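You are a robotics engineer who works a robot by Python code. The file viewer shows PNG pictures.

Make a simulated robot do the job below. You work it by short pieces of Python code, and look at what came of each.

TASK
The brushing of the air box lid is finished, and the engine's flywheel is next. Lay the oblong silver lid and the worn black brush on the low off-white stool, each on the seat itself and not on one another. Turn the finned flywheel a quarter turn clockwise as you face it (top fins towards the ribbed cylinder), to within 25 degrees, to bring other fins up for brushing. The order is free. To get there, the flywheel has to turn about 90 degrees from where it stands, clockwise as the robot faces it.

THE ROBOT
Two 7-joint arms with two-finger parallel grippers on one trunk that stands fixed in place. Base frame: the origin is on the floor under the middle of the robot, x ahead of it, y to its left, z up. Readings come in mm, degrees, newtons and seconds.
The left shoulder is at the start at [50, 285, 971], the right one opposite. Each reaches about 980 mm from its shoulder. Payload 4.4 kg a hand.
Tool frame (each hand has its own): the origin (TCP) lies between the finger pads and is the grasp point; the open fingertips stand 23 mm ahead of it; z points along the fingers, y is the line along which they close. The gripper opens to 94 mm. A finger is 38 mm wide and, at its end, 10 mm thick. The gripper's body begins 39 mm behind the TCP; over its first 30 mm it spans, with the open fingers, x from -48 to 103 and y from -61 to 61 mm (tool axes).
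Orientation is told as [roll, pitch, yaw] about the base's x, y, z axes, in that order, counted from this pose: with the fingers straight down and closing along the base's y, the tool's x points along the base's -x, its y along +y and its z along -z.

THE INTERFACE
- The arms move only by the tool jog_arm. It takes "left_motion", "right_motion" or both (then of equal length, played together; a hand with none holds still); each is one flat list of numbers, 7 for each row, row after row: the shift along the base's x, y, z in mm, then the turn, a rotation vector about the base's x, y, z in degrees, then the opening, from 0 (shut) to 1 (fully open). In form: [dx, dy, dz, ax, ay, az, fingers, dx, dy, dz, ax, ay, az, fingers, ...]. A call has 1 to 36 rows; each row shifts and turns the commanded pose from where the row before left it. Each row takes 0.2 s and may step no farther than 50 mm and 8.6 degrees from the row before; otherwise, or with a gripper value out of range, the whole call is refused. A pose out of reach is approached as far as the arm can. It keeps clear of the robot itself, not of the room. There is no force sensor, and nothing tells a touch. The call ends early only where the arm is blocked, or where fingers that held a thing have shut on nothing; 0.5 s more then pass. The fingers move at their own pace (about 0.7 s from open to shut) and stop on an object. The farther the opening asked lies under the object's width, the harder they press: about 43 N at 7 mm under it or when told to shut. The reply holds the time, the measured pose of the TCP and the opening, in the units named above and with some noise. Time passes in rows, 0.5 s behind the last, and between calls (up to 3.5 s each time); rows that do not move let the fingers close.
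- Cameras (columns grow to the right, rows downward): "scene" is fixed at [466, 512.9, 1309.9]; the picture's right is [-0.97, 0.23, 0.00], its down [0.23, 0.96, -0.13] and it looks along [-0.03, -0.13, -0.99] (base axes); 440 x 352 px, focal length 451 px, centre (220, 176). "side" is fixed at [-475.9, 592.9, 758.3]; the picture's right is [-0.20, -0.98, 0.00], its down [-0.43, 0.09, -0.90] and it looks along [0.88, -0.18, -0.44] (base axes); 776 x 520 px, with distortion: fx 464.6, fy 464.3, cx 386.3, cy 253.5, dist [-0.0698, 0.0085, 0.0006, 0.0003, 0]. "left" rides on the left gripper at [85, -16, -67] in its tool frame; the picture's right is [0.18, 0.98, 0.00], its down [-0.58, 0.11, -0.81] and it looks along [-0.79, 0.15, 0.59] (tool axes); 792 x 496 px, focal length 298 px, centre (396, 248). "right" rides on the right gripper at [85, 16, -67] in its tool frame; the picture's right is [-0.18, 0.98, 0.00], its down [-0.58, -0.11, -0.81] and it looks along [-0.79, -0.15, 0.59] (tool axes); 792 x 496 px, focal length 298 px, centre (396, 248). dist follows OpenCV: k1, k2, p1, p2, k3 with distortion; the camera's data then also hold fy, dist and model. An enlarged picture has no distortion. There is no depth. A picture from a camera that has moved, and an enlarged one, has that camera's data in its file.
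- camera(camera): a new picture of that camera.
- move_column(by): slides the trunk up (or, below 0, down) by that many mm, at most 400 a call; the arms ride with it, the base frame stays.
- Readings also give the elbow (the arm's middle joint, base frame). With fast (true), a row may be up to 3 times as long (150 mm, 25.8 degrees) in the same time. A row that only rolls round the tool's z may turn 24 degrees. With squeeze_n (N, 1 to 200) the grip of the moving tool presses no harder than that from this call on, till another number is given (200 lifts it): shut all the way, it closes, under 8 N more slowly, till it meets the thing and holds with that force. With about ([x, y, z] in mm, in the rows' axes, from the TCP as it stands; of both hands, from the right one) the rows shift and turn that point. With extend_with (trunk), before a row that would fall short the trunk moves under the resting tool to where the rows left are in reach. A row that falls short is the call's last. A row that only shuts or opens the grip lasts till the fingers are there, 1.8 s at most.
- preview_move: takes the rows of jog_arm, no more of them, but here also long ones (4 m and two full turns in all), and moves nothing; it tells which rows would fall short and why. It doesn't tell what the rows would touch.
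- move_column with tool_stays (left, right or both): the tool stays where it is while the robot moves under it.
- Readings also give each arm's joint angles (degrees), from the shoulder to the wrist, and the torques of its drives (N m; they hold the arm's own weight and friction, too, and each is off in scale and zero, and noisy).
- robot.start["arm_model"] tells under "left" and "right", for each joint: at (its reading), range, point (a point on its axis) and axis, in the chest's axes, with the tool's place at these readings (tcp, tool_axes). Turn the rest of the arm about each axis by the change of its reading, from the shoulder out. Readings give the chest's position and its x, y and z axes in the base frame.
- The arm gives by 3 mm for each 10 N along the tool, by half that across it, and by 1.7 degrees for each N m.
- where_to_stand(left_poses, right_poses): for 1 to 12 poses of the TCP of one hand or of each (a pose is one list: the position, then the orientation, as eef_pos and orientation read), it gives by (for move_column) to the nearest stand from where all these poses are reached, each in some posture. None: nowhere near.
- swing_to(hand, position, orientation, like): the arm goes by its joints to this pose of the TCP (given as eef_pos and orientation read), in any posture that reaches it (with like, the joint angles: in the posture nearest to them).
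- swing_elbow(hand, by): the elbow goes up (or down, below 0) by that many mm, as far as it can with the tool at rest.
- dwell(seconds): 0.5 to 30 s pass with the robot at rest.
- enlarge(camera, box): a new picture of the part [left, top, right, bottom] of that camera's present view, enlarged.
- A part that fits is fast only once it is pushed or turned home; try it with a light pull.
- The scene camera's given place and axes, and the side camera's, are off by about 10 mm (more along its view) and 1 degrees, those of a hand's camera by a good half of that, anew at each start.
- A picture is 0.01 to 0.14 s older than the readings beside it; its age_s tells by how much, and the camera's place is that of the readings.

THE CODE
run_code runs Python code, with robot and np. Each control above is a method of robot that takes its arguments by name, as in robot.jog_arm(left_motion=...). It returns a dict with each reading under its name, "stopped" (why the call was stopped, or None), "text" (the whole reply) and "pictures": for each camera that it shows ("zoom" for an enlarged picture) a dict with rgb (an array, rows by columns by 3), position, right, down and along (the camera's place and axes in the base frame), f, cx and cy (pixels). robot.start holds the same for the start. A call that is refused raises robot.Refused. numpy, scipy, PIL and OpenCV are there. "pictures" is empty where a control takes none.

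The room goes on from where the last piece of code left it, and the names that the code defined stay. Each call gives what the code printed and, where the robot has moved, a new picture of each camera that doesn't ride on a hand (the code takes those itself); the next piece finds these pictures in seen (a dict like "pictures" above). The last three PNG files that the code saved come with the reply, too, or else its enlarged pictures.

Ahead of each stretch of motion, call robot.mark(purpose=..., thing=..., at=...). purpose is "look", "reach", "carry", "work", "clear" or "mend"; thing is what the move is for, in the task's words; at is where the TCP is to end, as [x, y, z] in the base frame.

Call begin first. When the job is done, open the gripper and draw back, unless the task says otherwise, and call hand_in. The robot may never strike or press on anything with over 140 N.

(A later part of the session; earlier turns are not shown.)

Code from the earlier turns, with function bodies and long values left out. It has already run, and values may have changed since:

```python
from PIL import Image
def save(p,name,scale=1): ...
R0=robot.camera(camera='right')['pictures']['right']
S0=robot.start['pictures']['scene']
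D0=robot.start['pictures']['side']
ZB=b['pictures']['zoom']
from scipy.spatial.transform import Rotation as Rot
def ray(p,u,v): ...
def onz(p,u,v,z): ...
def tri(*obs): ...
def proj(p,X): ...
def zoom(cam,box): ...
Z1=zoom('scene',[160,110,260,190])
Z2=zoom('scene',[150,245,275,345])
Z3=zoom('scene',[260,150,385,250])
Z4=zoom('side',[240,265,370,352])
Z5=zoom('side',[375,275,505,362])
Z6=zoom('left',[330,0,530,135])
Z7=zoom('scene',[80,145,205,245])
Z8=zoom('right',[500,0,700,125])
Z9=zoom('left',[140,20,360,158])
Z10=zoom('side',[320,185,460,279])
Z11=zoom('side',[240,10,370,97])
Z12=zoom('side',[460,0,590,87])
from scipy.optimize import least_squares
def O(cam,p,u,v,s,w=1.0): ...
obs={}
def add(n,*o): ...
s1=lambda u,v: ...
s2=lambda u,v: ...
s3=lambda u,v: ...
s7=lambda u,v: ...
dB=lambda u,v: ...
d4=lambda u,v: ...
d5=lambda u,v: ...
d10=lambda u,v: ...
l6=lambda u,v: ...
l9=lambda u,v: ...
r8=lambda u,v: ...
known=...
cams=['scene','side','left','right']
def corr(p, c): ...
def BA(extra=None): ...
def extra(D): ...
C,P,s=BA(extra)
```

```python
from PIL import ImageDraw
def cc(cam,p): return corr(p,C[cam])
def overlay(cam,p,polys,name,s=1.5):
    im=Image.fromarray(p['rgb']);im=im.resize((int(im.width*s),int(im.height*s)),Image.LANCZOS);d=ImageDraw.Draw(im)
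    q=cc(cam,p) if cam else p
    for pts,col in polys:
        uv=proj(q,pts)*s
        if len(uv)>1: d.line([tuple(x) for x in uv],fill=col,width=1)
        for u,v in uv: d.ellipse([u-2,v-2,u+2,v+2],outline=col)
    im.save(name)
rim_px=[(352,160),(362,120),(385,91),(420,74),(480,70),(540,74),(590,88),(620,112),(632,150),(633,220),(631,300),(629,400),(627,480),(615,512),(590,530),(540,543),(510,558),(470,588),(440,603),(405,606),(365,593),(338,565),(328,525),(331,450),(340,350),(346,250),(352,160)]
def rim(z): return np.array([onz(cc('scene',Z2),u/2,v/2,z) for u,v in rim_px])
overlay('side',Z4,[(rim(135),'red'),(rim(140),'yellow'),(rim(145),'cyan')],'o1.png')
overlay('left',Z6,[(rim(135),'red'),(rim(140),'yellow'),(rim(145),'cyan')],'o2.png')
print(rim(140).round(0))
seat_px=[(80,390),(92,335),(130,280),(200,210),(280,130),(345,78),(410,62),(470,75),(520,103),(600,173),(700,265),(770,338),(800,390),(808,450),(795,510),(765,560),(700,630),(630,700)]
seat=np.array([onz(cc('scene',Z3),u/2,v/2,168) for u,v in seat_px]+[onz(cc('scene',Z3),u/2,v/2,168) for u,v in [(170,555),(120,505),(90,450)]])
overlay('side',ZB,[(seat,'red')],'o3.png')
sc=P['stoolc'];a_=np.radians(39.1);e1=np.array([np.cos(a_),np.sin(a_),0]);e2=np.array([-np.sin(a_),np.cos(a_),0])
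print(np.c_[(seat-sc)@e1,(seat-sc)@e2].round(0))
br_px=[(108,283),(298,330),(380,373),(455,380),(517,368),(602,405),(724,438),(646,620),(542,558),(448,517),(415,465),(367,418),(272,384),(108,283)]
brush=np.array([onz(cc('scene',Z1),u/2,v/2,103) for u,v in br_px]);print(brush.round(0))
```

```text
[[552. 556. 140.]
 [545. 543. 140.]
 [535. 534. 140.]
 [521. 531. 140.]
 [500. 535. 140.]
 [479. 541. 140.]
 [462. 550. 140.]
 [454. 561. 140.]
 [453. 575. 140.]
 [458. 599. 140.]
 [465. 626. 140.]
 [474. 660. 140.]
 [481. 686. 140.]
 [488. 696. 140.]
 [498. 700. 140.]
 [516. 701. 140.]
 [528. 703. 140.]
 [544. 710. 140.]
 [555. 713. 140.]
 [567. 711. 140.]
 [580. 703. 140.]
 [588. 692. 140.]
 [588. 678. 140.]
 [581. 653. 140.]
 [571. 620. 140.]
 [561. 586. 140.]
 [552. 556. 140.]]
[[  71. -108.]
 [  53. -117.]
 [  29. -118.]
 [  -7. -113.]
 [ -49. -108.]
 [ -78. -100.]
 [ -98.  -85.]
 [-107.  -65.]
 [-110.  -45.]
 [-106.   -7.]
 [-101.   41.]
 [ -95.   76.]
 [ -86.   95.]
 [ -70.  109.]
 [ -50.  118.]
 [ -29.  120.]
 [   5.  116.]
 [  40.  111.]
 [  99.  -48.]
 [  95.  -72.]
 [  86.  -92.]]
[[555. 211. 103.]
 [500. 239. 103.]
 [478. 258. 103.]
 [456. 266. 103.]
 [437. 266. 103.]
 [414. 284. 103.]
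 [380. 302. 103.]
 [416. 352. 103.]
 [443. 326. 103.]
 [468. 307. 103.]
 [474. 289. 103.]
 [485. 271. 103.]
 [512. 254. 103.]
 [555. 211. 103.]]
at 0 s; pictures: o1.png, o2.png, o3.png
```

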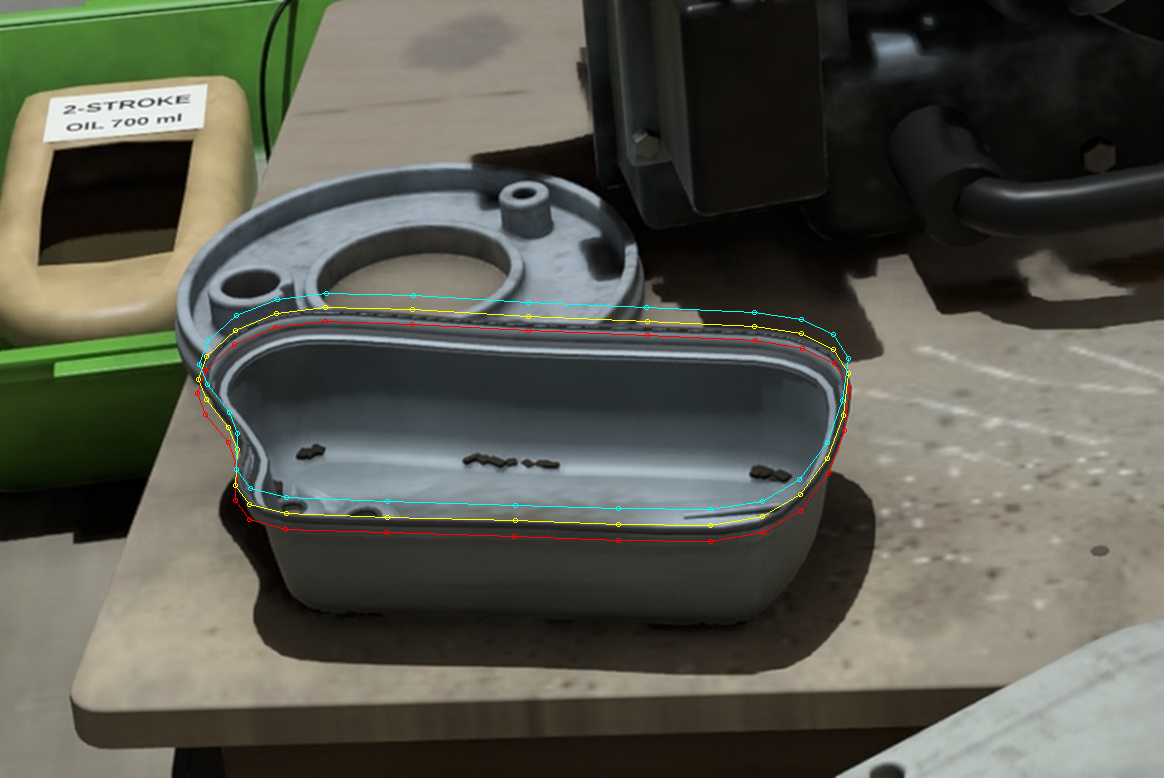

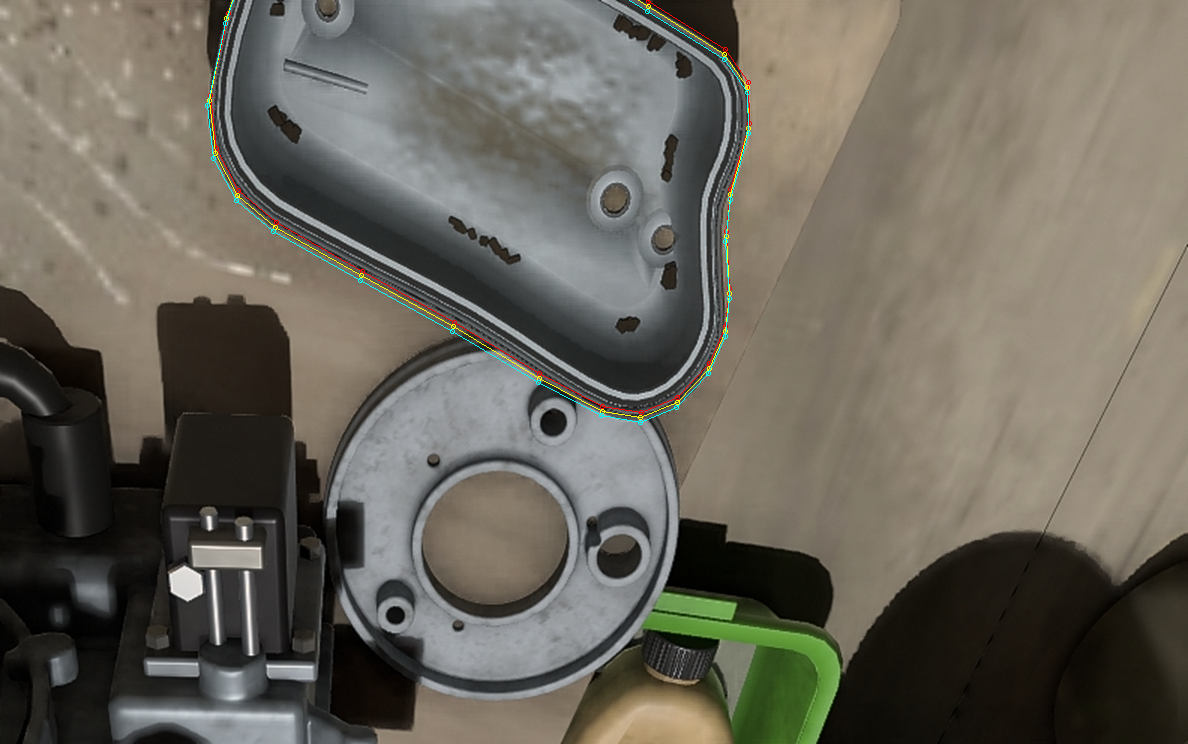

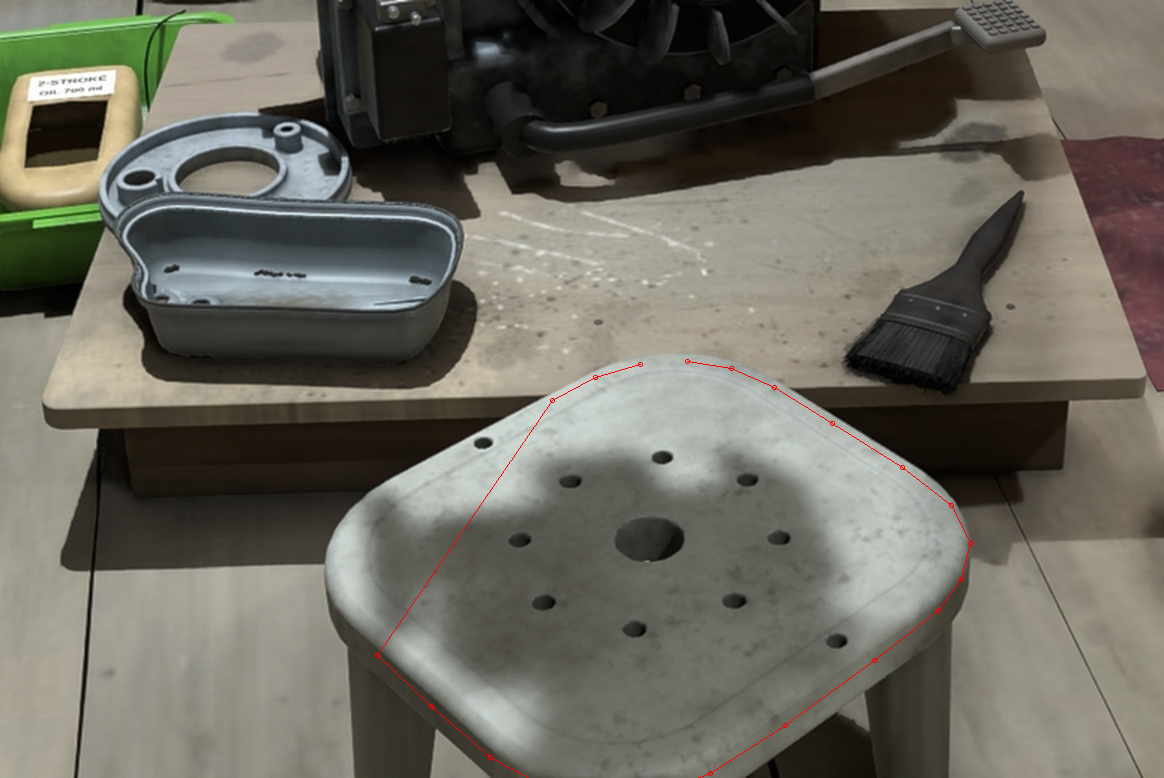

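```python
def fw_frame(yaw):
    a=np.array([np.cos(np.radians(yaw)),np.sin(np.radians(yaw)),0]);r=np.array([a[1],-a[0],0]);return a,r,np.array([0,0,1.])
def fwp(F,ang,rad,ax):
    a,r,u=fw_frame(F[3]);t=np.radians(ang);return F[:3]+a*ax+rad*(np.sin(t)*r+np.cos(t)*u)
def fitfw(P):
    def res(x):
        F=x[:4];r=list((P['nut']-F[:3])*.7)
        for n in P:
            if n.startswith('tip'): r+=list(P[n]-fwp(F,x[4]+int(n[3:])*360/14,x[5],x[6]))
            if n.startswith('root'): r+=list(P[n]-fwp(F,x[7]+int(n[4:])*360/14,x[8],x[9]))
        return r
    s=least_squares(res,[637,362,251,8.5,7,60,4,-1,105,47]);return s.x,np.abs(s.fun).max()
FW,e=fitfw(P);print(FW.round(1),e)
a,r,u=fw_frame(FW[3])
tipf=lambda k:fwp(FW,FW[4]+k*360/14,FW[5],FW[6]); rootf=lambda k:fwp(FW,FW[7]+k*360/14,FW[8],FW[9])
def onplane(p,uu,vv,X,n):
    o,d=ray(p,uu,vv);return o+d*((X-o)@n)/(d@n)
for k,pts in [(-1,[(892,26),(975,27),(1055,42),(1100,90),(1121,160),(1085,265),(950,252),(885,213)])]:
    n=np.cross(a,rootf(k)-tipf(k));n/=np.linalg.norm(n)
    for uu,vv in pts:
        X=onplane(cc('right',Z8),uu/1.5,vv/1.5,tipf(k),n)-FW[:3];print(round(X@a,1),round(np.hypot(X@r,X@u),1))
overlay('side',Z10,[(np.array([tipf(k),rootf(k)]),'red') for k in range(14)]+[(np.array([fwp(FW,t,55,-2) for t in range(0,361,15)]),'yellow')],'o1.png')
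overlay('scene',Z7,[(np.array([tipf(k),rootf(k)]),'red') for k in range(-3,4)]+[(np.array([fwp(FW,t,55,-2) for t in range(0,361,15)]),'yellow')],'o2.png',2.5)
X=onplane(cc('side',Z10),270/1.5,471/1.5,rootf(0),a)-FW[:3];print('mark',np.degrees(np.arctan2(X@r,X@u)),np.hypot(X@r,X@u))
print('lever joint',tri((cc('scene',Z7),622/2.5,342/2.5),(cc('left',Z9),553/1.5,225/1.5)))
print('pedal',tri((cc('side',Z10),1050/1.5,650/1.5),(cc('left',Z9),143/1.5,155/1.5)))
print('knee',tri((cc('scene',S0),974/3,238/3),(cc('side',D0),511,241)))
```

```text
[637.7 361.6 249.6   8.8   6.7  61.7   4.1  -1.9 106.4  46.9] 0.9728201764720296
3.8 61.6
4.1 75.9
6.7 89.9
14.8 99.9
26.9 107.4
46.3 108.0
45.4 83.8
38.5 69.8
mark -90.27014906528488 95.0102222534297
lever joint (array([630. , 316.3, 142.1]), [0.6, 0.6])
pedal (array([609.7, 210. , 186.9]), [0.3, 0.3])
knee (array([204.3, 236.6, 433.6]), [0.8, 0.8])
at 0 s; pictures: o1.png, o2.png
```

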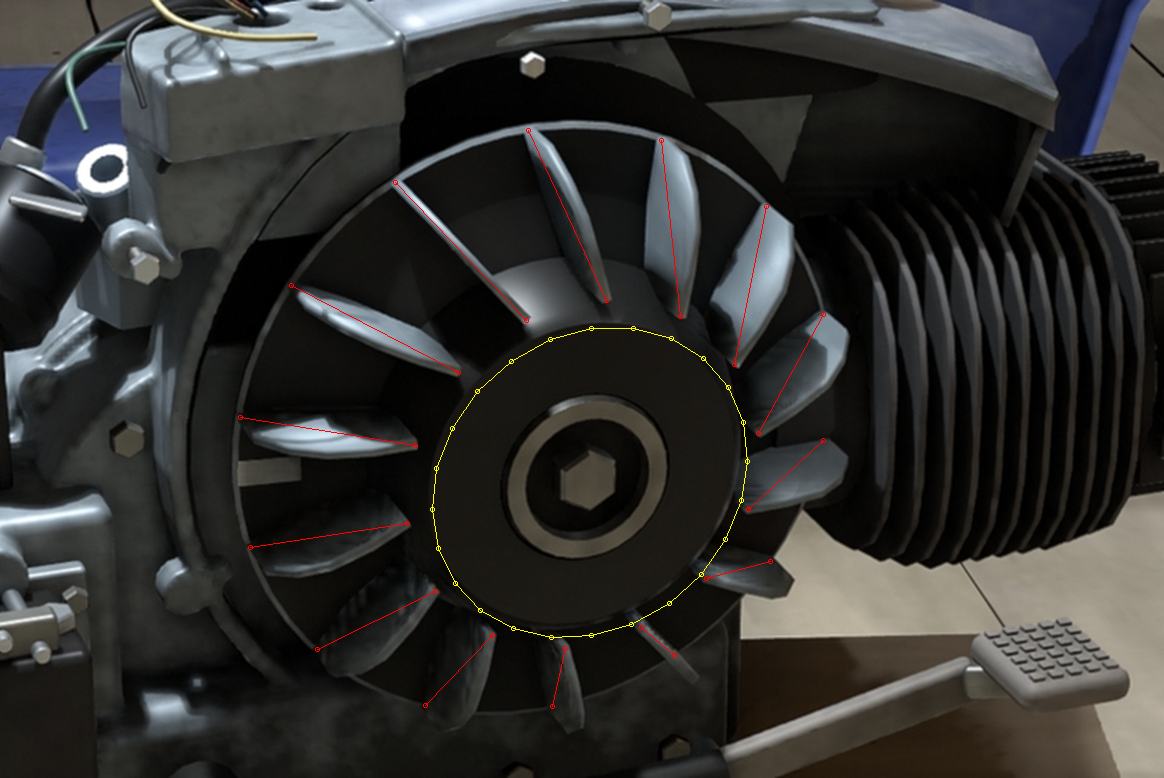

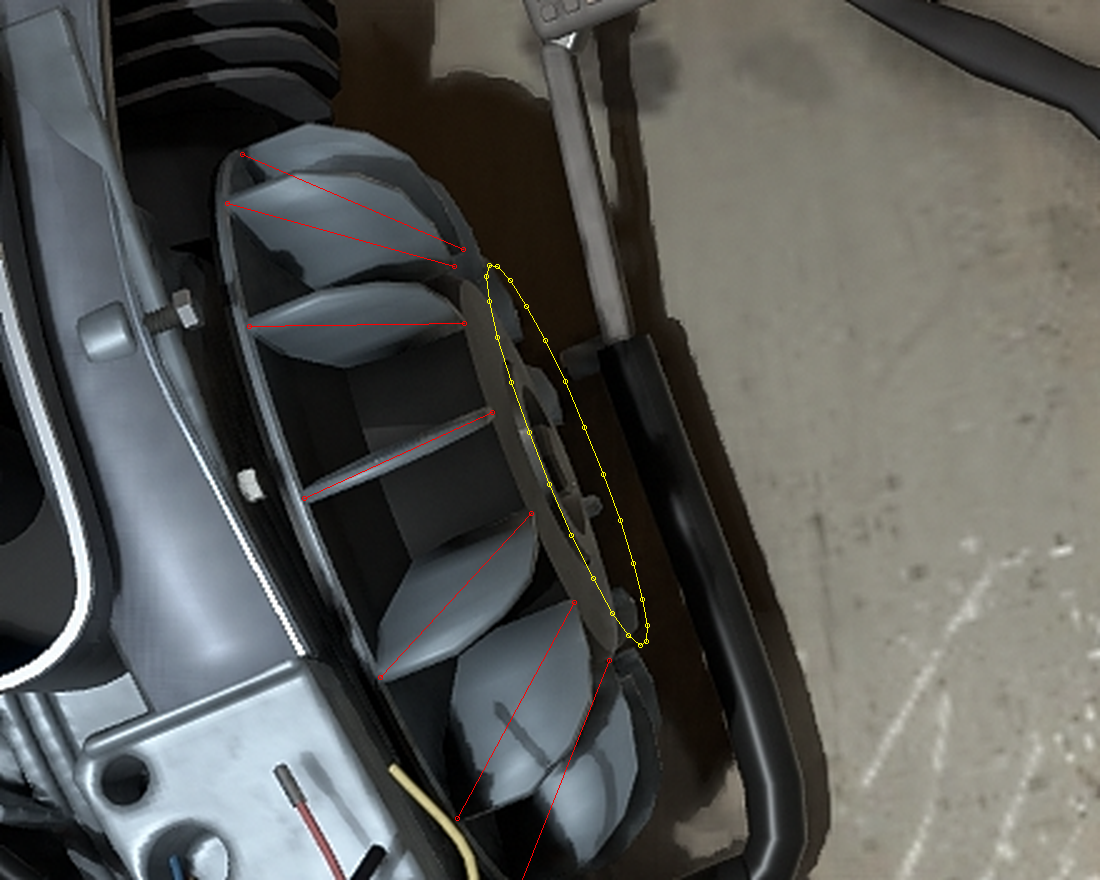

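```python
R_DOWN=np.diag([-1.,1,-1])
def o2R(o): return Rot.from_euler('xyz',o,degrees=True).as_matrix()@R_DOWN
def R2o(R): return Rot.from_matrix(R@R_DOWN.T).as_euler('xyz',degrees=True)
def rv(ax,deg): return Rot.from_rotvec(np.array(ax,float)/np.linalg.norm(ax)*np.radians(deg)).as_matrix()
AM=robot.start['arm_model']['left']
def fk(q,chest=np.array([1.4,.3,969.9])):
    R=np.eye(3);t=np.zeros(3);pts=[]
    for i in range(7):
        p=np.array(AM['point'][i]);pts.append(R@p+t+chest)
        Ri=rv(AM['axis'][i],q[i]-AM['at'][i]);t=t+R@(p-Ri@p);R=R@Ri
    return R@np.array(AM['tcp'])+t+chest,R@np.array(AM['tool_axes']).T,pts
def fin_pose(k,frac=0.6,ax=8):
    a,r,u=fw_frame(FW[3])
    t=fwp(FW,FW[4]+k*360/14,FW[5],ax);ro=fwp(FW,FW[7]+k*360/14,FW[8],ax)
    x=(t-ro)/np.linalg.norm(t-ro)
    return t+(ro-t)*frac,np.c_[x,np.cross(a,x),a]
pf,Rf=fin_pose(-2)
def turned(p,R,deg):
    a=fw_frame(FW[3])[0];Q=rv(a,deg);return FW[:3]+Q@(p-FW[:3]),Q@R
poses={}
for d in(0,45,90): poses['f%d'%d]=turned(pf,Rf,d)
poses['fpre']=(pf-60*a,Rf)
poses['brush']=(np.array([446,292,121.]),o2R([0,0,-36.8]))
poses['brushS']=(np.array([262,511,200.]),o2R([0,0,-57.5]))
poses['lid']=(np.array([468,628,135.]),o2R([0,0,-15]))
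poses['lid8']=(np.array([468,628,135.]),o2R([10,-8,-15]))
poses['lidS']=(np.array([136,432,215.]),o2R([10,-8,33]))
for n,(p,R) in poses.items():
    w=p-162*R[:,2]
    print(n,p.round(0),R2o(R).round(1),'wrist d',np.linalg.norm(w-[51.4,285,970]).round(0),np.linalg.norm(w-[51.4,285,920]).round(0),robot.where_to_stand(left_poses=[list(p)+list(R2o(R))])['text'])
```

```text
f0 [635. 431. 305.] [-90.  -25.2  98.8] wrist d 798.0 756.0 by: None
f45 [644. 372. 337.] [-90.  -70.2  98.8] wrist d 769.0 728.0 by: 0.0
f90 [654. 308. 318.] [ 90.  -64.8 -81.2] wrist d 788.0 747.0 by: None
fpre [576. 421. 305.] [-90.  -25.2  98.8] wrist d 766.0 723.0 by: 0.0
brush [446. 292. 121.] [  0.    0.  -36.8] wrist d 792.0 749.0 by: None
brushS [262. 511. 200.] [  0.    0.  -57.5] wrist d 682.0 638.0 by: 0.0
lid [468. 628. 135.] [  0.   0. -15.] wrist d 863.0 824.0 by: None
lid8 [468. 628. 135.] [ 10.  -8. -15.] wrist d 844.0 804.0 by: None
lidS [136. 432. 215.] [10. -8. 33.] wrist d 613.0 564.0 by: None
at 0 s; pictures: scene, side
```

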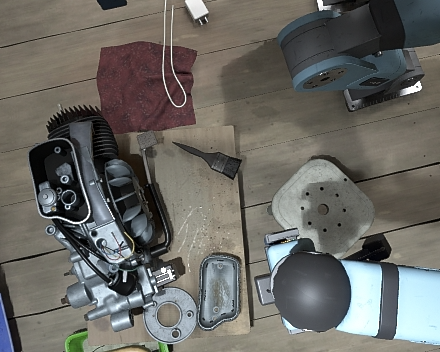

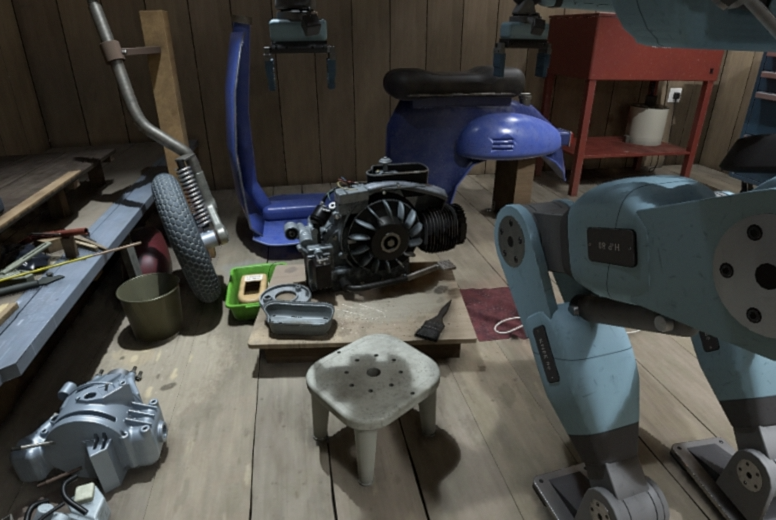

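```python
p0=np.array(robot.start['left_eef_pos']);R0_=o2R(robot.start['left_orientation'])
def row(pa,Ra,pb,Rb,g): return list(map(float,pb-pa))+list(map(float,np.degrees(Rot.from_matrix(Rb@Ra.T).as_rotvec())))+[float(g)]
def prev(lst,start=None):
    pa,Ra=start or (p0,R0_);rows=[]
    for pb,Rb in lst: rows+=row(pa,Ra,pb,Rb,1);pa,Ra=pb,Rb
    return robot.preview_move(left_motion=rows)['text']
for n in poses: print(n,prev([poses[n]]),'\n')
print(prev([poses[n] for n in('fpre','f0','f45','f90')]))
```

```text
f0 every row is in reach 

f45 left hand would fall short: row 1 (row 1: the arm would meet the robot's body; short by 104.0 mm and 20.0 degrees; another posture of the arm reaches the last pose; with extend_with the robot looks for a place from which the rows are in reach) 

f90 left hand would fall short: row 1 (row 1: the arm would meet the robot's body; short by 114.0 mm and 20.0 degrees; another posture of the arm reaches the last pose; with extend_with the robot looks for a place from which the rows are in reach) 

fpre every row is in reach 

brush every row is in reach 

brushS every row is in reach 

lid left hand would fall short: row 1 (row 1: the arm is stretched; short by 52.0 mm and 1.0 degrees; no clear posture reaches the last pose from here; with extend_with the robot looks for a place from which the rows are in reach) 

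lid8 left hand would fall short: row 1 (row 1: the arm is stretched; short by 30.0 mm and 1.0 degrees; the last pose is in reach with the trunk moved by -50.0 mm; with extend_with the robot looks for a place from which the rows are in reach) 

lidS left hand would fall short: row 1 (row 1: the arm would meet the robot's body; short by 29.0 mm and 2.0 degrees; no clear posture reaches the last pose from here; it does with the tool turned by [-12.0, -8.0, -2.0] degrees about the base axes; with extend_with the robot looks for a place from which the rows are in reach) 

every row is in reach
at 0 s; pictures: scene, side
```

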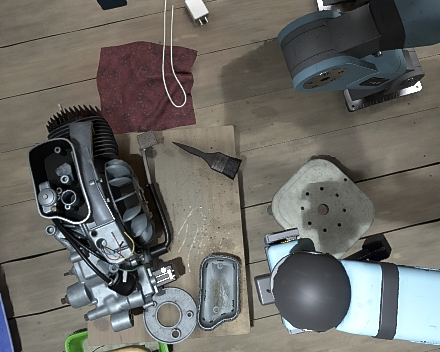

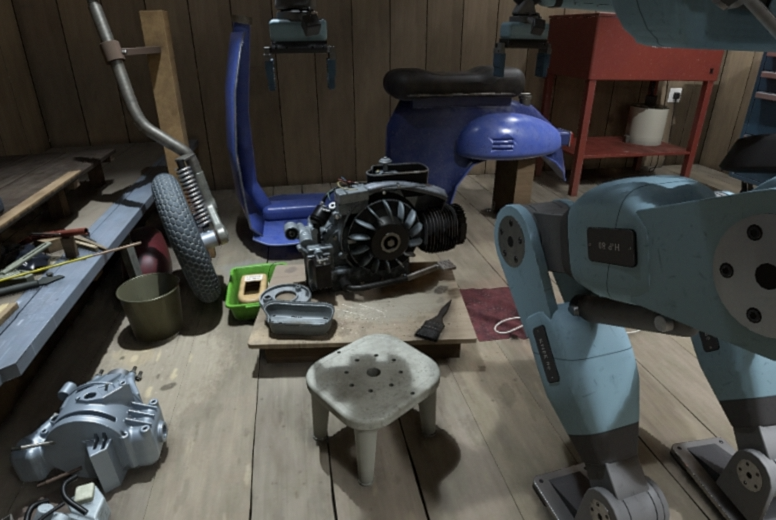

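```python
from scipy.spatial.transform import Slerp
def path_rows(start,wps,g0,vmax=40,wmax=7,blend=0.0,ramp=2):
    # wps: list of (p,R,g); returns rows along a corner-rounded path with eased ends
    Ps=[start[0]]+[w[0] for w in wps];Rs=[start[1]]+[w[1] for w in wps];Gs=[g0]+[w[2] for w in wps]
    T=[0]
    for i in range(len(wps)):
        v=wps[i][3] if len(wps[i])>3 else vmax
        T.append(T[-1]+max(np.linalg.norm(Ps[i+1]-Ps[i])/v,np.degrees(Rot.from_matrix(Rs[i+1]@Rs[i].T).magnitude())/wmax,1e-3))
    T=np.array(T);n=int(np.ceil(T[-1]));ts=np.linspace(0,T[-1],n+1)
    ts=np.r_[[0]*ramp,ts,[T[-1]]*ramp]
    pp=np.stack([np.interp(ts,T,np.array(Ps)[:,j]) for j in range(3)],1);rr=Slerp(T,Rot.from_matrix(Rs))(ts);gg=np.interp(ts,T,Gs)
    k=ramp+1;out=[]
    for i in range(len(ts)-k+1): out.append((pp[i:i+k].mean(0),rr[i:i+k].mean().as_matrix(),gg[i:i+k].mean()))
    rows=[]
    for A,B in zip(out[:-1],out[1:]): rows+=row(A[0],A[1],B[0],B[1],min(1,max(0,round(B[2],3))))
    return rows,out
cur=[p0.copy(),R0_.copy(),1.0]
def report(res):
    print('stopped',res['stopped'],'t',res['clock'],'pos',res['left_eef_pos'],'ori',res['left_orientation'],'grip',res['left_grip_width'])
    print(' err',(np.array(res['left_eef_pos'])-cur[0]).round(1),np.degrees(Rot.from_matrix(o2R(res['left_orientation'])@cur[1].T).as_rotvec()).round(1),'q',res['left_joint angles'],'tau',res['left_joint torques'],'chest',res['chest position'])
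def go(wps,dry=False,sq=None,**kw):
    global last
    rows,out=path_rows(cur[:2],wps,cur[2],**kw)
    t=robot.preview_move(left_motion=rows)['text'];print(len(rows)//7,'rows:',t)
    if dry or 'every row' not in t: return None
    last=robot.jog_arm(left_motion=rows,**({'squeeze_n':sq} if sq else {}))
    cur[:]=[wps[-1][0].copy(),wps[-1][1].copy(),wps[-1][2]];report(last);return last
a_=np.radians(32.5);e1=np.array([np.cos(a_),np.sin(a_),0]);e2=np.array([-np.sin(a_),np.cos(a_),0]);Zv=np.array([0,0,1.])
pf,Rf=fin_pose(-2,0.68,8)
pre=pf-55*a
pB=np.array([443.3,293.6,121.]);RB=o2R([0,0,-36.6])
pBS=sc-35*e1-58*e2+25*Zv;RBS=o2R([0,0,32.5])
f90=turned(pf,Rf,90)
seq=[(pre,Rf),(pf,Rf),turned(pf,Rf,30),turned(pf,Rf,60),f90,(f90[0]-60*a,f90[1]),(pB+70*Zv,RB),(pB,RB),(pB+120*Zv,RB),(pBS+45*Zv,RBS),(pBS,RBS)]
print(pBS,prev(seq))
go([(pre,Rf,0.21)],dry=True)
```

```text
[218.29443147 415.55813068 199.09440258] left hand would fall short: row 7, 8, 9, 10, 11 (row 7: the arm would meet the robot's body; short by 157.0 mm and 72.0 degrees; another posture of the arm reaches the last pose; with extend_with the robot looks for a place from which the rows are in reach)
18 rows: every row is in reach
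at 0 s; pictures: scene, side
```

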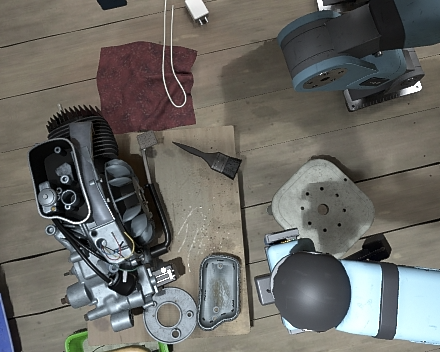

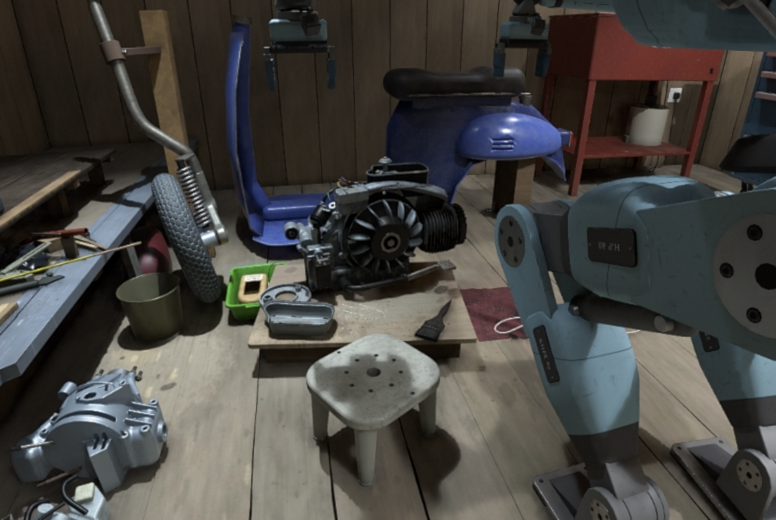

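```python
def ik_path(q,lst,chest=np.array([1.4,.3,969.9]),n=25):
    q=np.array(q,float);p,R,_=fk(q,chest)
    for pb,Rb in lst:
        pa,Ra=p.copy(),R.copy();w=Rot.from_matrix(Rb@Ra.T).as_rotvec()
        for s_ in np.linspace(0,1,n)[1:]:
            pt=pa+(pb-pa)*s_;Rt=Rot.from_rotvec(w*s_).as_matrix()@Ra
            for it in range(3):
                p,R,pts=fk(q,chest);J=np.zeros((6,7))
                for j in range(7):
                    dq=q.copy();dq[j]+=.01;p2,R2,_=fk(dq,chest);J[:3,j]=(p2-p)/.01;J[3:,j]=300*Rot.from_matrix(R2@R.T).as_rotvec()/.01
                e=np.r_[pt-p,300*Rot.from_matrix(Rt@R.T).as_rotvec()]
                q+=J.T@np.linalg.solve(J@J.T+.01*np.eye(6),e)
        p,R,pts=fk(q,chest);print('  q',q.round(0),'elbow',pts[3].round(0),'wrist',pts[5].round(0))
    return q
ik_path(AM['at'],seq)
for k in(-2,-3):
    pf_,Rf_=fin_pose(k,0.68,8);f9=turned(pf_,Rf_,90)
    fs=[(pf_-55*a,Rf_),(pf_,Rf_),turned(pf_,Rf_,45),f9,(f9[0]-60*a,f9[1])]
    bs=[(pB+70*Zv,RB),(pB,RB),(pB+120*Zv,RB),(pBS+45*Zv,RBS),(pBS,RBS),(pBS+80*Zv,RBS)]
    print(k,'fw,brush',prev(fs+bs));print(k,'brush,fw',prev(bs+fs))
```

```text
q [  9.  21. -29.  47.  54.  43.  47.] elbow [130. 426. 582.] wrist [420. 401. 307.]
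  q [ 19.  18. -33.  34.  51.  45.  54.] elbow [196. 407. 594.] wrist [475. 409. 307.]
  q [ 14.  16. -24.  46.  50.  38.  15.] elbow [165. 396. 581.] wrist [480. 371. 335.]
  q [ 13.  11. -19.  47.  45.  36. -18.] elbow [162. 359. 571.] wrist [488. 325. 341.]
  q [ 16.   5. -16.  40.  37.  39. -46.] elbow [184. 317. 572.] wrist [494. 281. 322.]
  q [  6.   5. -14.  52.  38.  37. -50.] elbow [113. 320. 555.] wrist [435. 272. 322.]
  q [ 11. -19.  41.  60. -26. -58. -62.] elbow [141. 160. 579.] wrist [443. 294. 353.]
  q [ 16. -11.  41.  37. -27. -45. -55.] elbow [182. 215. 576.] wrist [443. 294. 283.]
  q [  9. -23.  40.  71. -26. -65. -65.] elbow [125. 132. 585.] wrist [443. 294. 403.]
  q [  1. -29.  68.  91. -13. -65. -33.] elbow [ 65.  97. 594.] wrist [218. 416. 406.]
  q [  1. -26.  69.  82. -12. -59. -32.] elbow [ 69. 119. 584.] wrist [218. 416. 361.]
-2 fw,brush left hand would fall short: row 6, 7, 8, 9, 10, 11 (row 6: joint 5 at its end (1 is at the shoulder); short by 89.0 mm and 41.0 degrees; another posture of the arm reaches the last pose; with extend_with the robot looks for a place from which the rows are in reach)
-2 brush,fw left hand would fall short: row 9 (row 9: the arm would meet the robot's body; short by 24.0 mm and 15.0 degrees; another posture of the arm reaches the last pose; with extend_with the robot looks for a place from which the rows are in reach)
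-3 fw,brush left hand would fall short: row 2, 6, 7, 8, 9, 10, 11 (row 2: joint 4 at its end (1 is at the shoulder); short by 17.0 mm and 0.0 degrees; another posture of the arm reaches the last pose; with extend_with the robot looks for a place from which the rows are in reach)
-3 brush,fw left hand would fall short: row 8 (row 8: joint 4 at its end (1 is at the shoulder); short by 18.0 mm and 0.0 degrees; another posture of the arm reaches the last pose; with extend_with the robot looks for a place from which the rows are in reach)
at 0 s; pictures: scene, side
```

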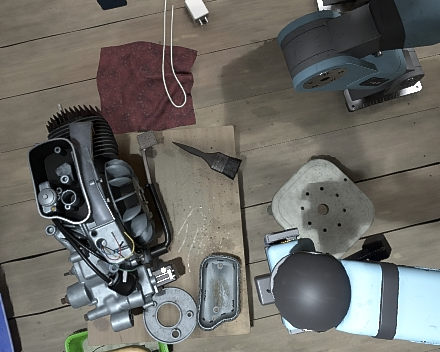

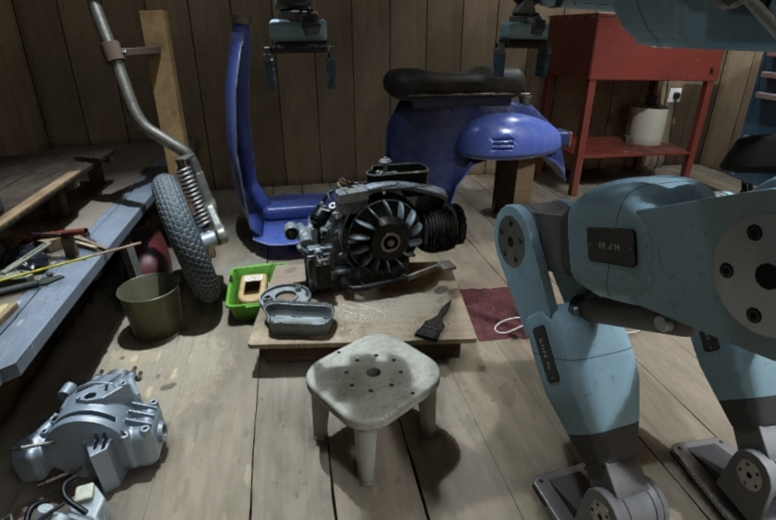

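```python
robot.mark(purpose='reach',thing='worn black brush',at=[float(x) for x in pB])
res=go([(pB+[0,25,190],o2R([0,0,-31]),0.8),(pB+55*Zv,RB,0.78)],vmax=45)
H1=robot.camera(camera='left');H1r=H1;H1=H1['pictures']['left'];H1pose=(np.array(res['left_eef_pos']),o2R(res['left_orientation']))
Z13=zoom('side',[365,255,505,349])
overlay('left',H1,[(brush,'red'),(np.array([P['riv0'],P['riv1'],P['riv2']]),'yellow'),(P['spot'],'cyan')],'o1.png',1.5)
save(Z13,'o2.png',1.5)
```

```text
16 rows: every row is in reach
stopped None t 3.7 pos [443.8, 292.0, 174.4] ori [0.0, 0.1, -36.5] grip 74.1
 err [ 0.5 -1.6 -1.6] [0.1 0.1 0.1] q [14.1, 20.7, -46.9, 54.6, 30.7, -53.7, -10.5] tau [12.63, 4.71, 3.62, 8.66, 0.02, -0.02, -0.12] chest [1.3, 0.3, 970.4]
at 4 s; pictures: scene, side, o1.png, o2.png
```

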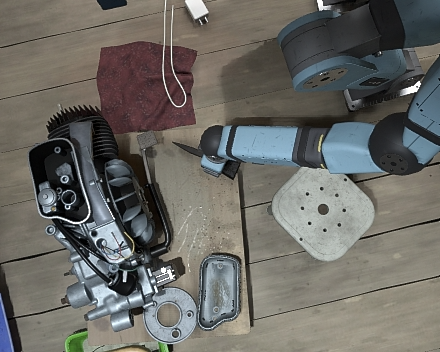

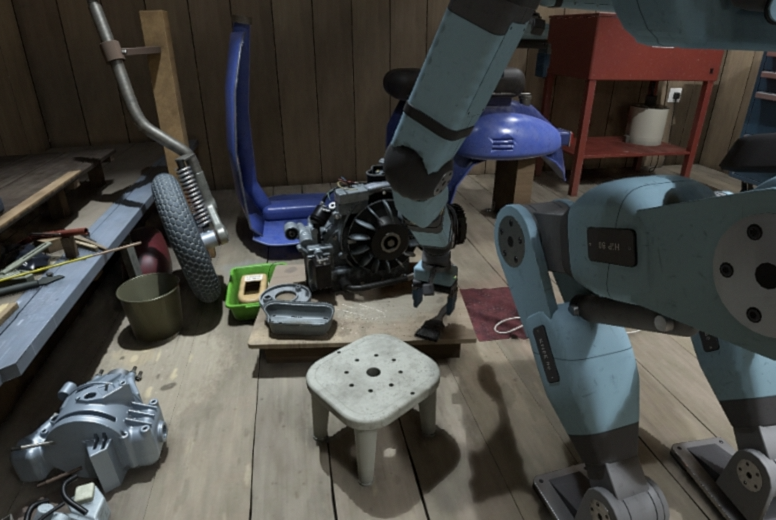

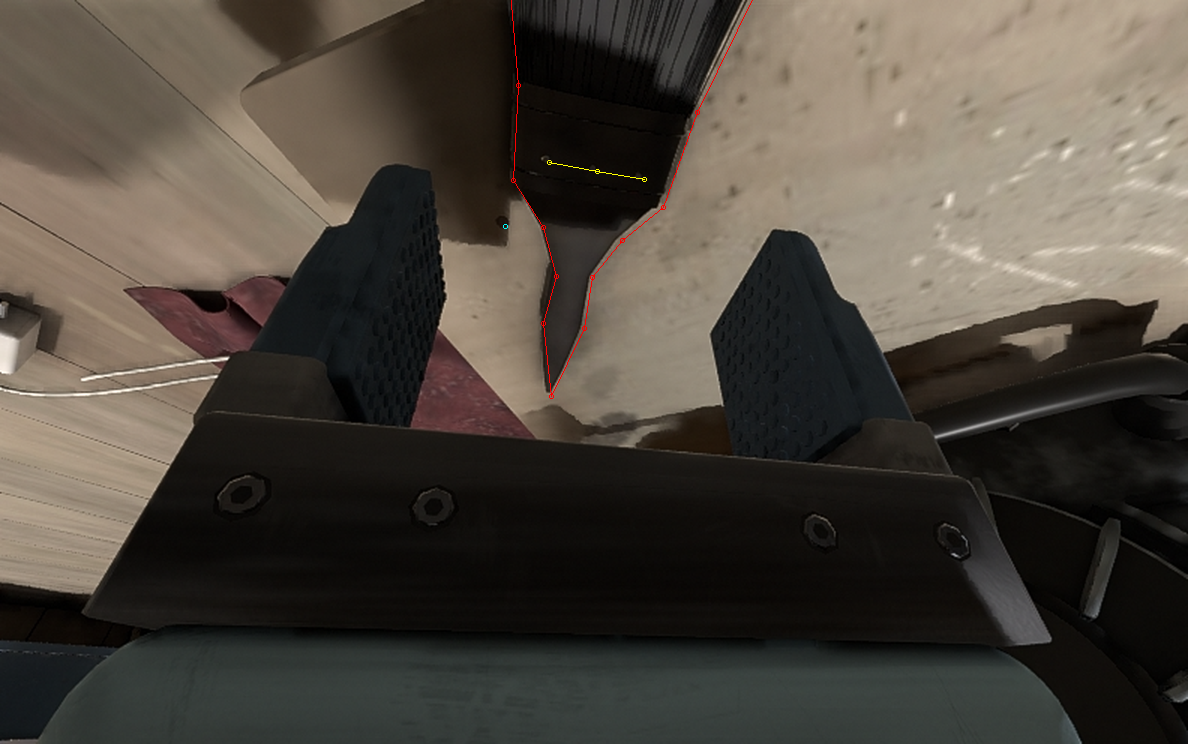

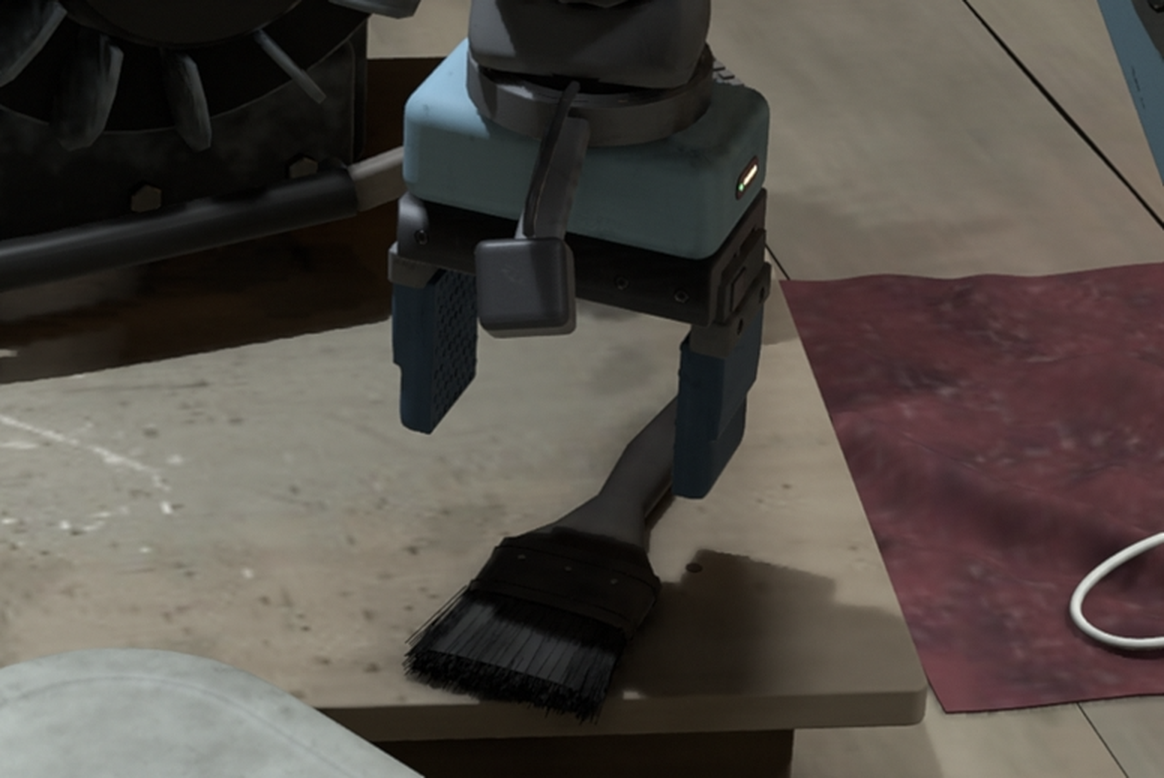

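```python
h1=lambda u,v:O('left',H1,u,v,1.5,0.35)
add('riv0',h1(544,159));add('riv1',h1(593,167));add('riv2',h1(638,176));add('spot',h1(502,221));add('btip',h1(549,392))
tp,tR=H1pose
known['f1']=(tp+tR@[0,37,23],[O('side',Z13,453,402,1.5,1.5)]);known['f2']=(tp+tR@[0,-47,23],[O('side',Z13,724,465,1.5,1.5)])
C,P,s=BA(extra);print(s.cost,np.abs(s.fun).max())
for c in C: print(c,C[c].round(2))
for n in('stoolc','stoole','sh0','btip','riv0','riv1','riv2','spot','lh1','lh3','nut','root0'): print(n,P[n].round(1))
print(proj(cc('left',H1),[tp+tR@[x,y,23] for y in(37,-37) for x in(19,-19)])*1.5)
print(proj(cc('side',Z13),[known['f1'][0],known['f2'][0]])*1.5)
```

```text
12.895272920202476 1.6048118053032399
scene [ 0.98 -0.96 -0.42 -3.91  0.21  0.08]
side [  0.16  -0.21   0.14   1.88  -3.61 -15.61]
left [-0.35 -0.13  0.15 -0.95  1.2   8.23]
right [ 0.3   0.25 -0.62  0.8  -2.64 -5.54]
stoolc [214.  482.7 170. ]
stoole [140.7 423.  171.5]
sh0 [204.5 431.3 169.9]
btip [554.4 208.2  96.7]
riv0 [433.3 279.5 102.9]
riv1 [442.2 291.9 103. ]
riv2 [451.3 303.7 103. ]
spot [452.7 247.7  90.5]
lh1 [535.9 671.2  95.5]
lh3 [501.  564.8  94.9]
nut [637.8 361.4 246.5]
root0 [684.1 371.1 351.9]
[[766.9448935  234.25128126]
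 [705.31197827 338.35214504]
 [438.38144112 181.35211676]
 [451.82385656 307.54428296]]
[[456.57987739 403.67588543]
 [722.30712476 467.83992876]]
at 4 s; pictures: none, as the robot has not moved
```

```python
def bright(p,g=0.55):
    q=dict(p);q['rgb']=(255*(p['rgb']/255.)**g).astype(np.uint8);return q
Z14=zoom('side',[395,262,485,322]);Z15=zoom('left',[230,70,600,302]);Z16=zoom('scene',[120,60,245,160])
save(bright(Z14),'o1.png',1.5);save(bright(Z15),'o2.png',1.5);save(Z16,'o3.png',2.5)
```

```text
at 4 s; pictures: o1.png, o2.png, o3.png
```

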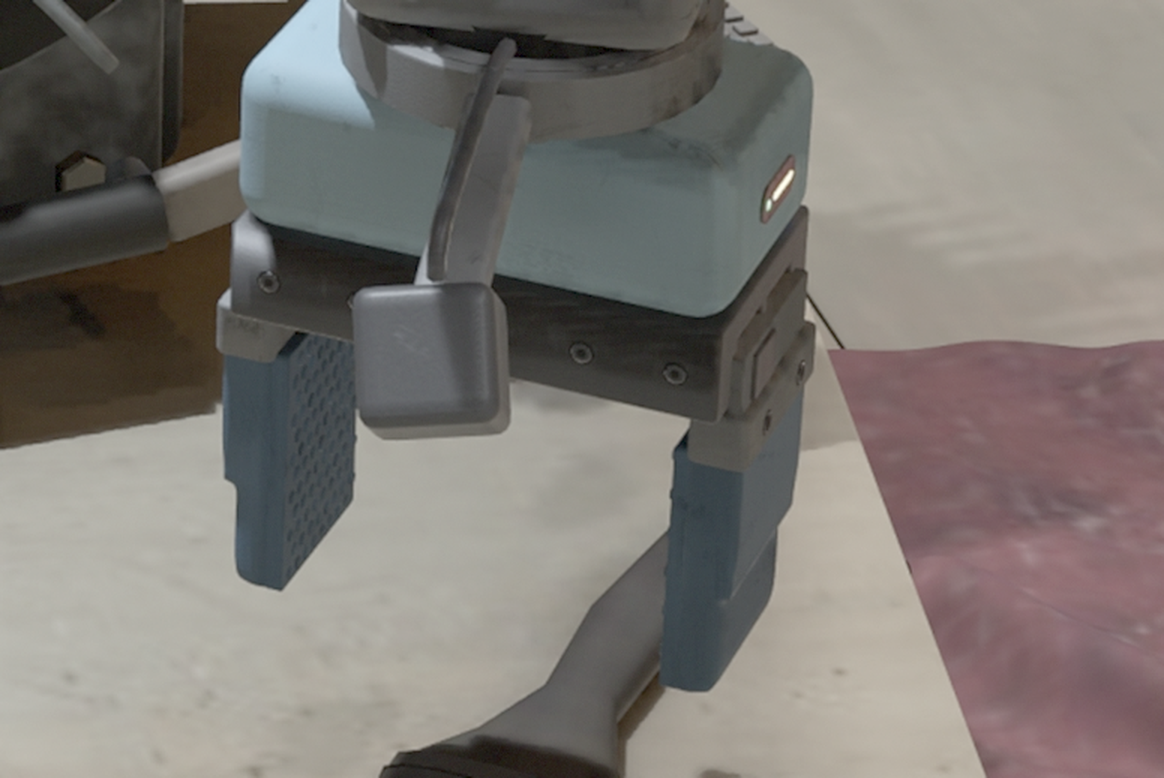

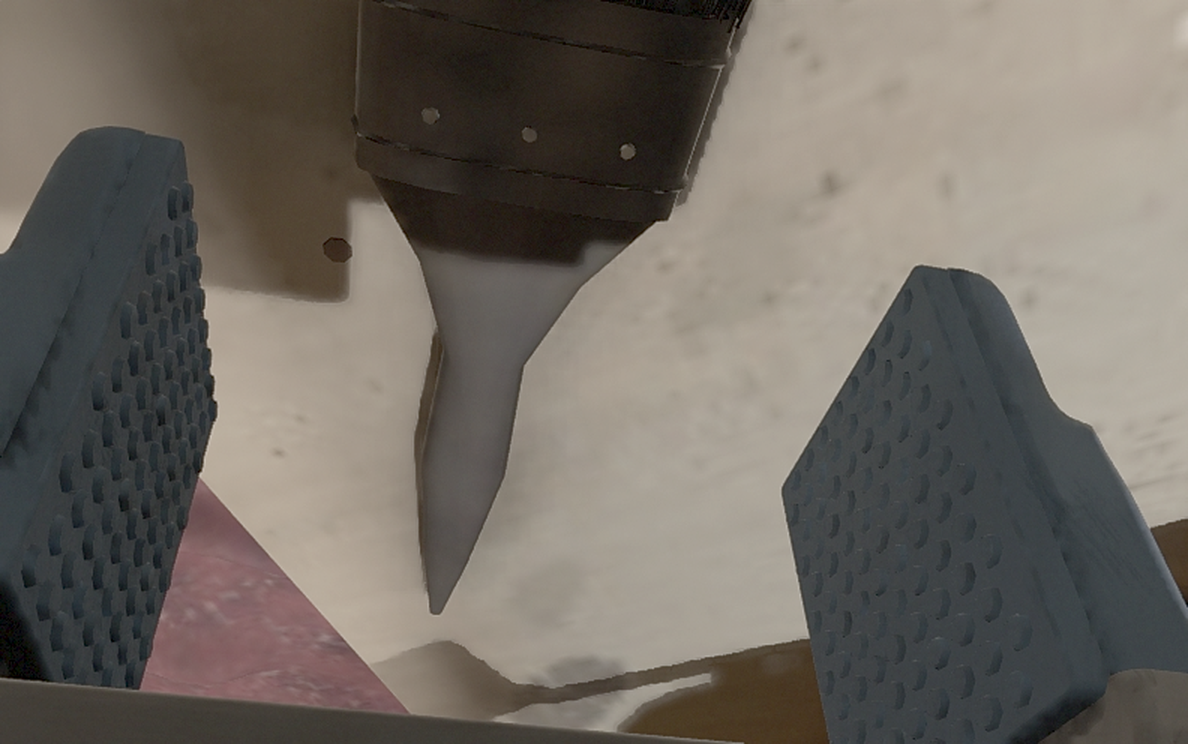

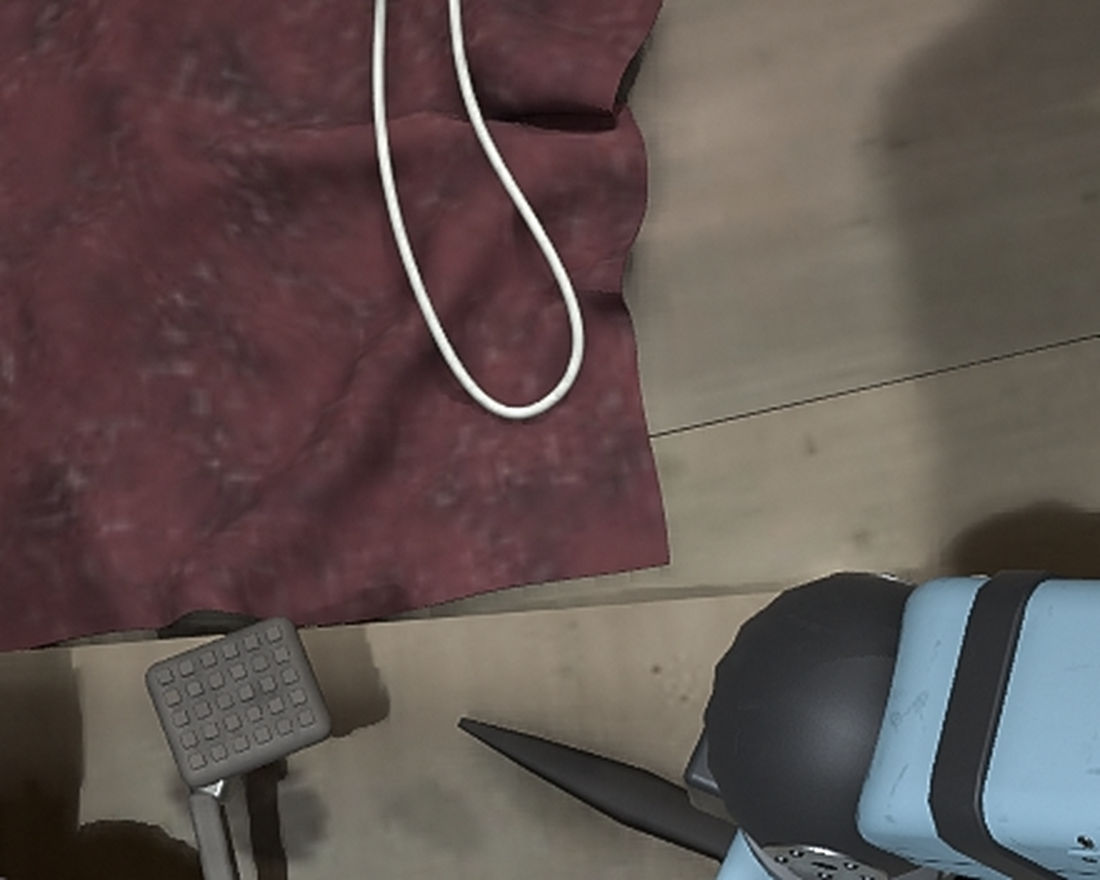

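```python
h15=lambda u,v:O('left',Z15,u,v,1.5,0.4)
for n,uv in dict(riv0=(431,116),riv1=(529,134),riv2=(627,151),spot=(337,250),btip=(436,611)).items():
    obs[n]=[o for o in obs[n] if o[1] is not H1]+[h15(*uv)]
add('cloth',O('scene',Z16,669,564,2.5),d5(930,590))
RP=(np.array(robot.start['right_eef_pos']),o2R(robot.start['right_orientation']));LP=(p0,R0_)
scr=lambda i:(lambda T:np.array([T[0],[T[1],T[2],-T[2],-T[1]][i],T[3]]))
tipc=lambda sx,sy,w:(lambda T:np.array([sx*T[4],sy*(w/2+T[5]),T[6]]))
tool=[]
for i,uv in enumerate([(341,343),(431,342),(652,340),(741,339)]): tool.append((LP,scr(i),O('side',Z11,*uv,1.5),.001))
for i,uv in enumerate([(461,401),(524,401),(678,400),(740,400)]): tool.append((RP,scr(i),O('side',Z12,*uv,1.5),.001))
for i,uv in [(0,(268,281)),(2,(581,353)),(3,(674,374))]: tool.append((H1pose,scr(i),O('side',Z14,*uv,1.5),.0007))
for i,uv in enumerate([(953,541),(820,532),(433,507),(242,495)]): tool.append((H1pose,scr(i),O('left',H1,*uv,1.5),.006))
for i,uv in enumerate([(832,491),(692,497),(396,513),(290,519)]): tool.append((RP,scr(i),O('right',R0,*uv,1.5),.006))
for (sx,sy),uv in {(1,1):(916,267),(-1,1):(783,489),(1,-1):(182,141)}.items(): tool.append((H1pose,tipc(sx,sy,74.1),O('left',Z15,*uv,1.5),.005))
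for (sx,sy),uv in {(1,1):(282,589),(-1,1):(353,499),(1,-1):(661,684)}.items(): tool.append((H1pose,tipc(sx,sy,74.1),O('side',Z14,*uv,1.5),.0007))
def BA2():
    names=list(obs)
    X0=[P[n] if n in P else tri(*[(cc(c,p),u,v) for c,p,u,v,w in obs[n]])[0] for n in names]
    T0=np.array([25,42,23,-48,18,1,22.5])
    def res(x):
        C={c:x[6*i:6*i+6] for i,c in enumerate(cams)};T=x[24:31];Pp=x[31:].reshape(-1,3);r=list((T-T0)/[20,20,20,20,1,1,.7]);cache={}
        def cp(c,p):
            if id(p) not in cache: cache[id(p)]=corr(p,C[c])
            return cache[id(p)]
        for c in cams:
            k=1 if c in('scene','side') else .55
            r+=list(C[c][:3]/(0.7*k))+list(C[c][3:]/(np.array([7,7,12])*k))
        for n,X in zip(names,Pp):
            for c,p,u,v,w in obs[n]:
                r+=list((proj(cp(c,p),X)[0]-[u,v])/p['f']/(0.0008 if c in('scene','side') else 0.0015)*w)
        for (tp,tR),fn,(c,p,u,v,w),sg in tool: r+=list((proj(cp(c,p),tp+tR@fn(T))[0]-[u,v])/p['f']/sg)
        D=dict(zip(names,Pp));r+=extra(D)+[(D['cloth'][2]-2)/2]
        return np.array(r)
    s=least_squares(res,np.r_[np.concatenate([C[c] for c in cams]),T0,np.ravel(X0)],loss='soft_l1')
    print('cost',s.cost,np.abs(s.fun).max(),'T',s.x[24:31].round(1))
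    return {c:s.x[6*i:6*i+6] for i,c in enumerate(cams)},dict(zip(names,s.x[31:].reshape(-1,3)))
C,P=BA2()
for c in C: print(c,C[c].round(2))
for n in('stoolc','stoole','sh0','btip','riv0','riv1','riv2','spot','lh1','lh3','nut','root0','cloth'): print(n,P[n].round(1))
```

```text
cost 14.678972441760376 2.5795082981842423 T [ 26.2  39.2  21.6 -48.4  18.3   0.9  22.5]
scene [ 1.16 -0.98 -0.68 -6.48  3.54 -0.59]
side [  0.17  -0.38  -0.13   4.99  -3.66 -14.5 ]
left [-0.19 -0.02 -0.13 -0.8   3.02 10.75]
right [ 0.27  0.08 -0.99  3.59  1.31 -5.15]
stoolc [215.7 480.8 168.8]
stoole [142.6 420.7 170.4]
sh0 [206.5 429.2 168.6]
btip [557.8 207.1  95.4]
riv0 [436.4 278.5 101.9]
riv1 [445.1 290.4 102.1]
riv2 [454.1 302.5 102. ]
spot [455.9 246.3  89.7]
lh1 [537.3 670.8  93.4]
lh3 [502.7 564.   93.7]
nut [641.3 361.4 245.3]
root0 [687.2 371.8 351.1]
cloth [483.4 144.8   0.9]
at 4 s; pictures: none, as the robot has not moved
```

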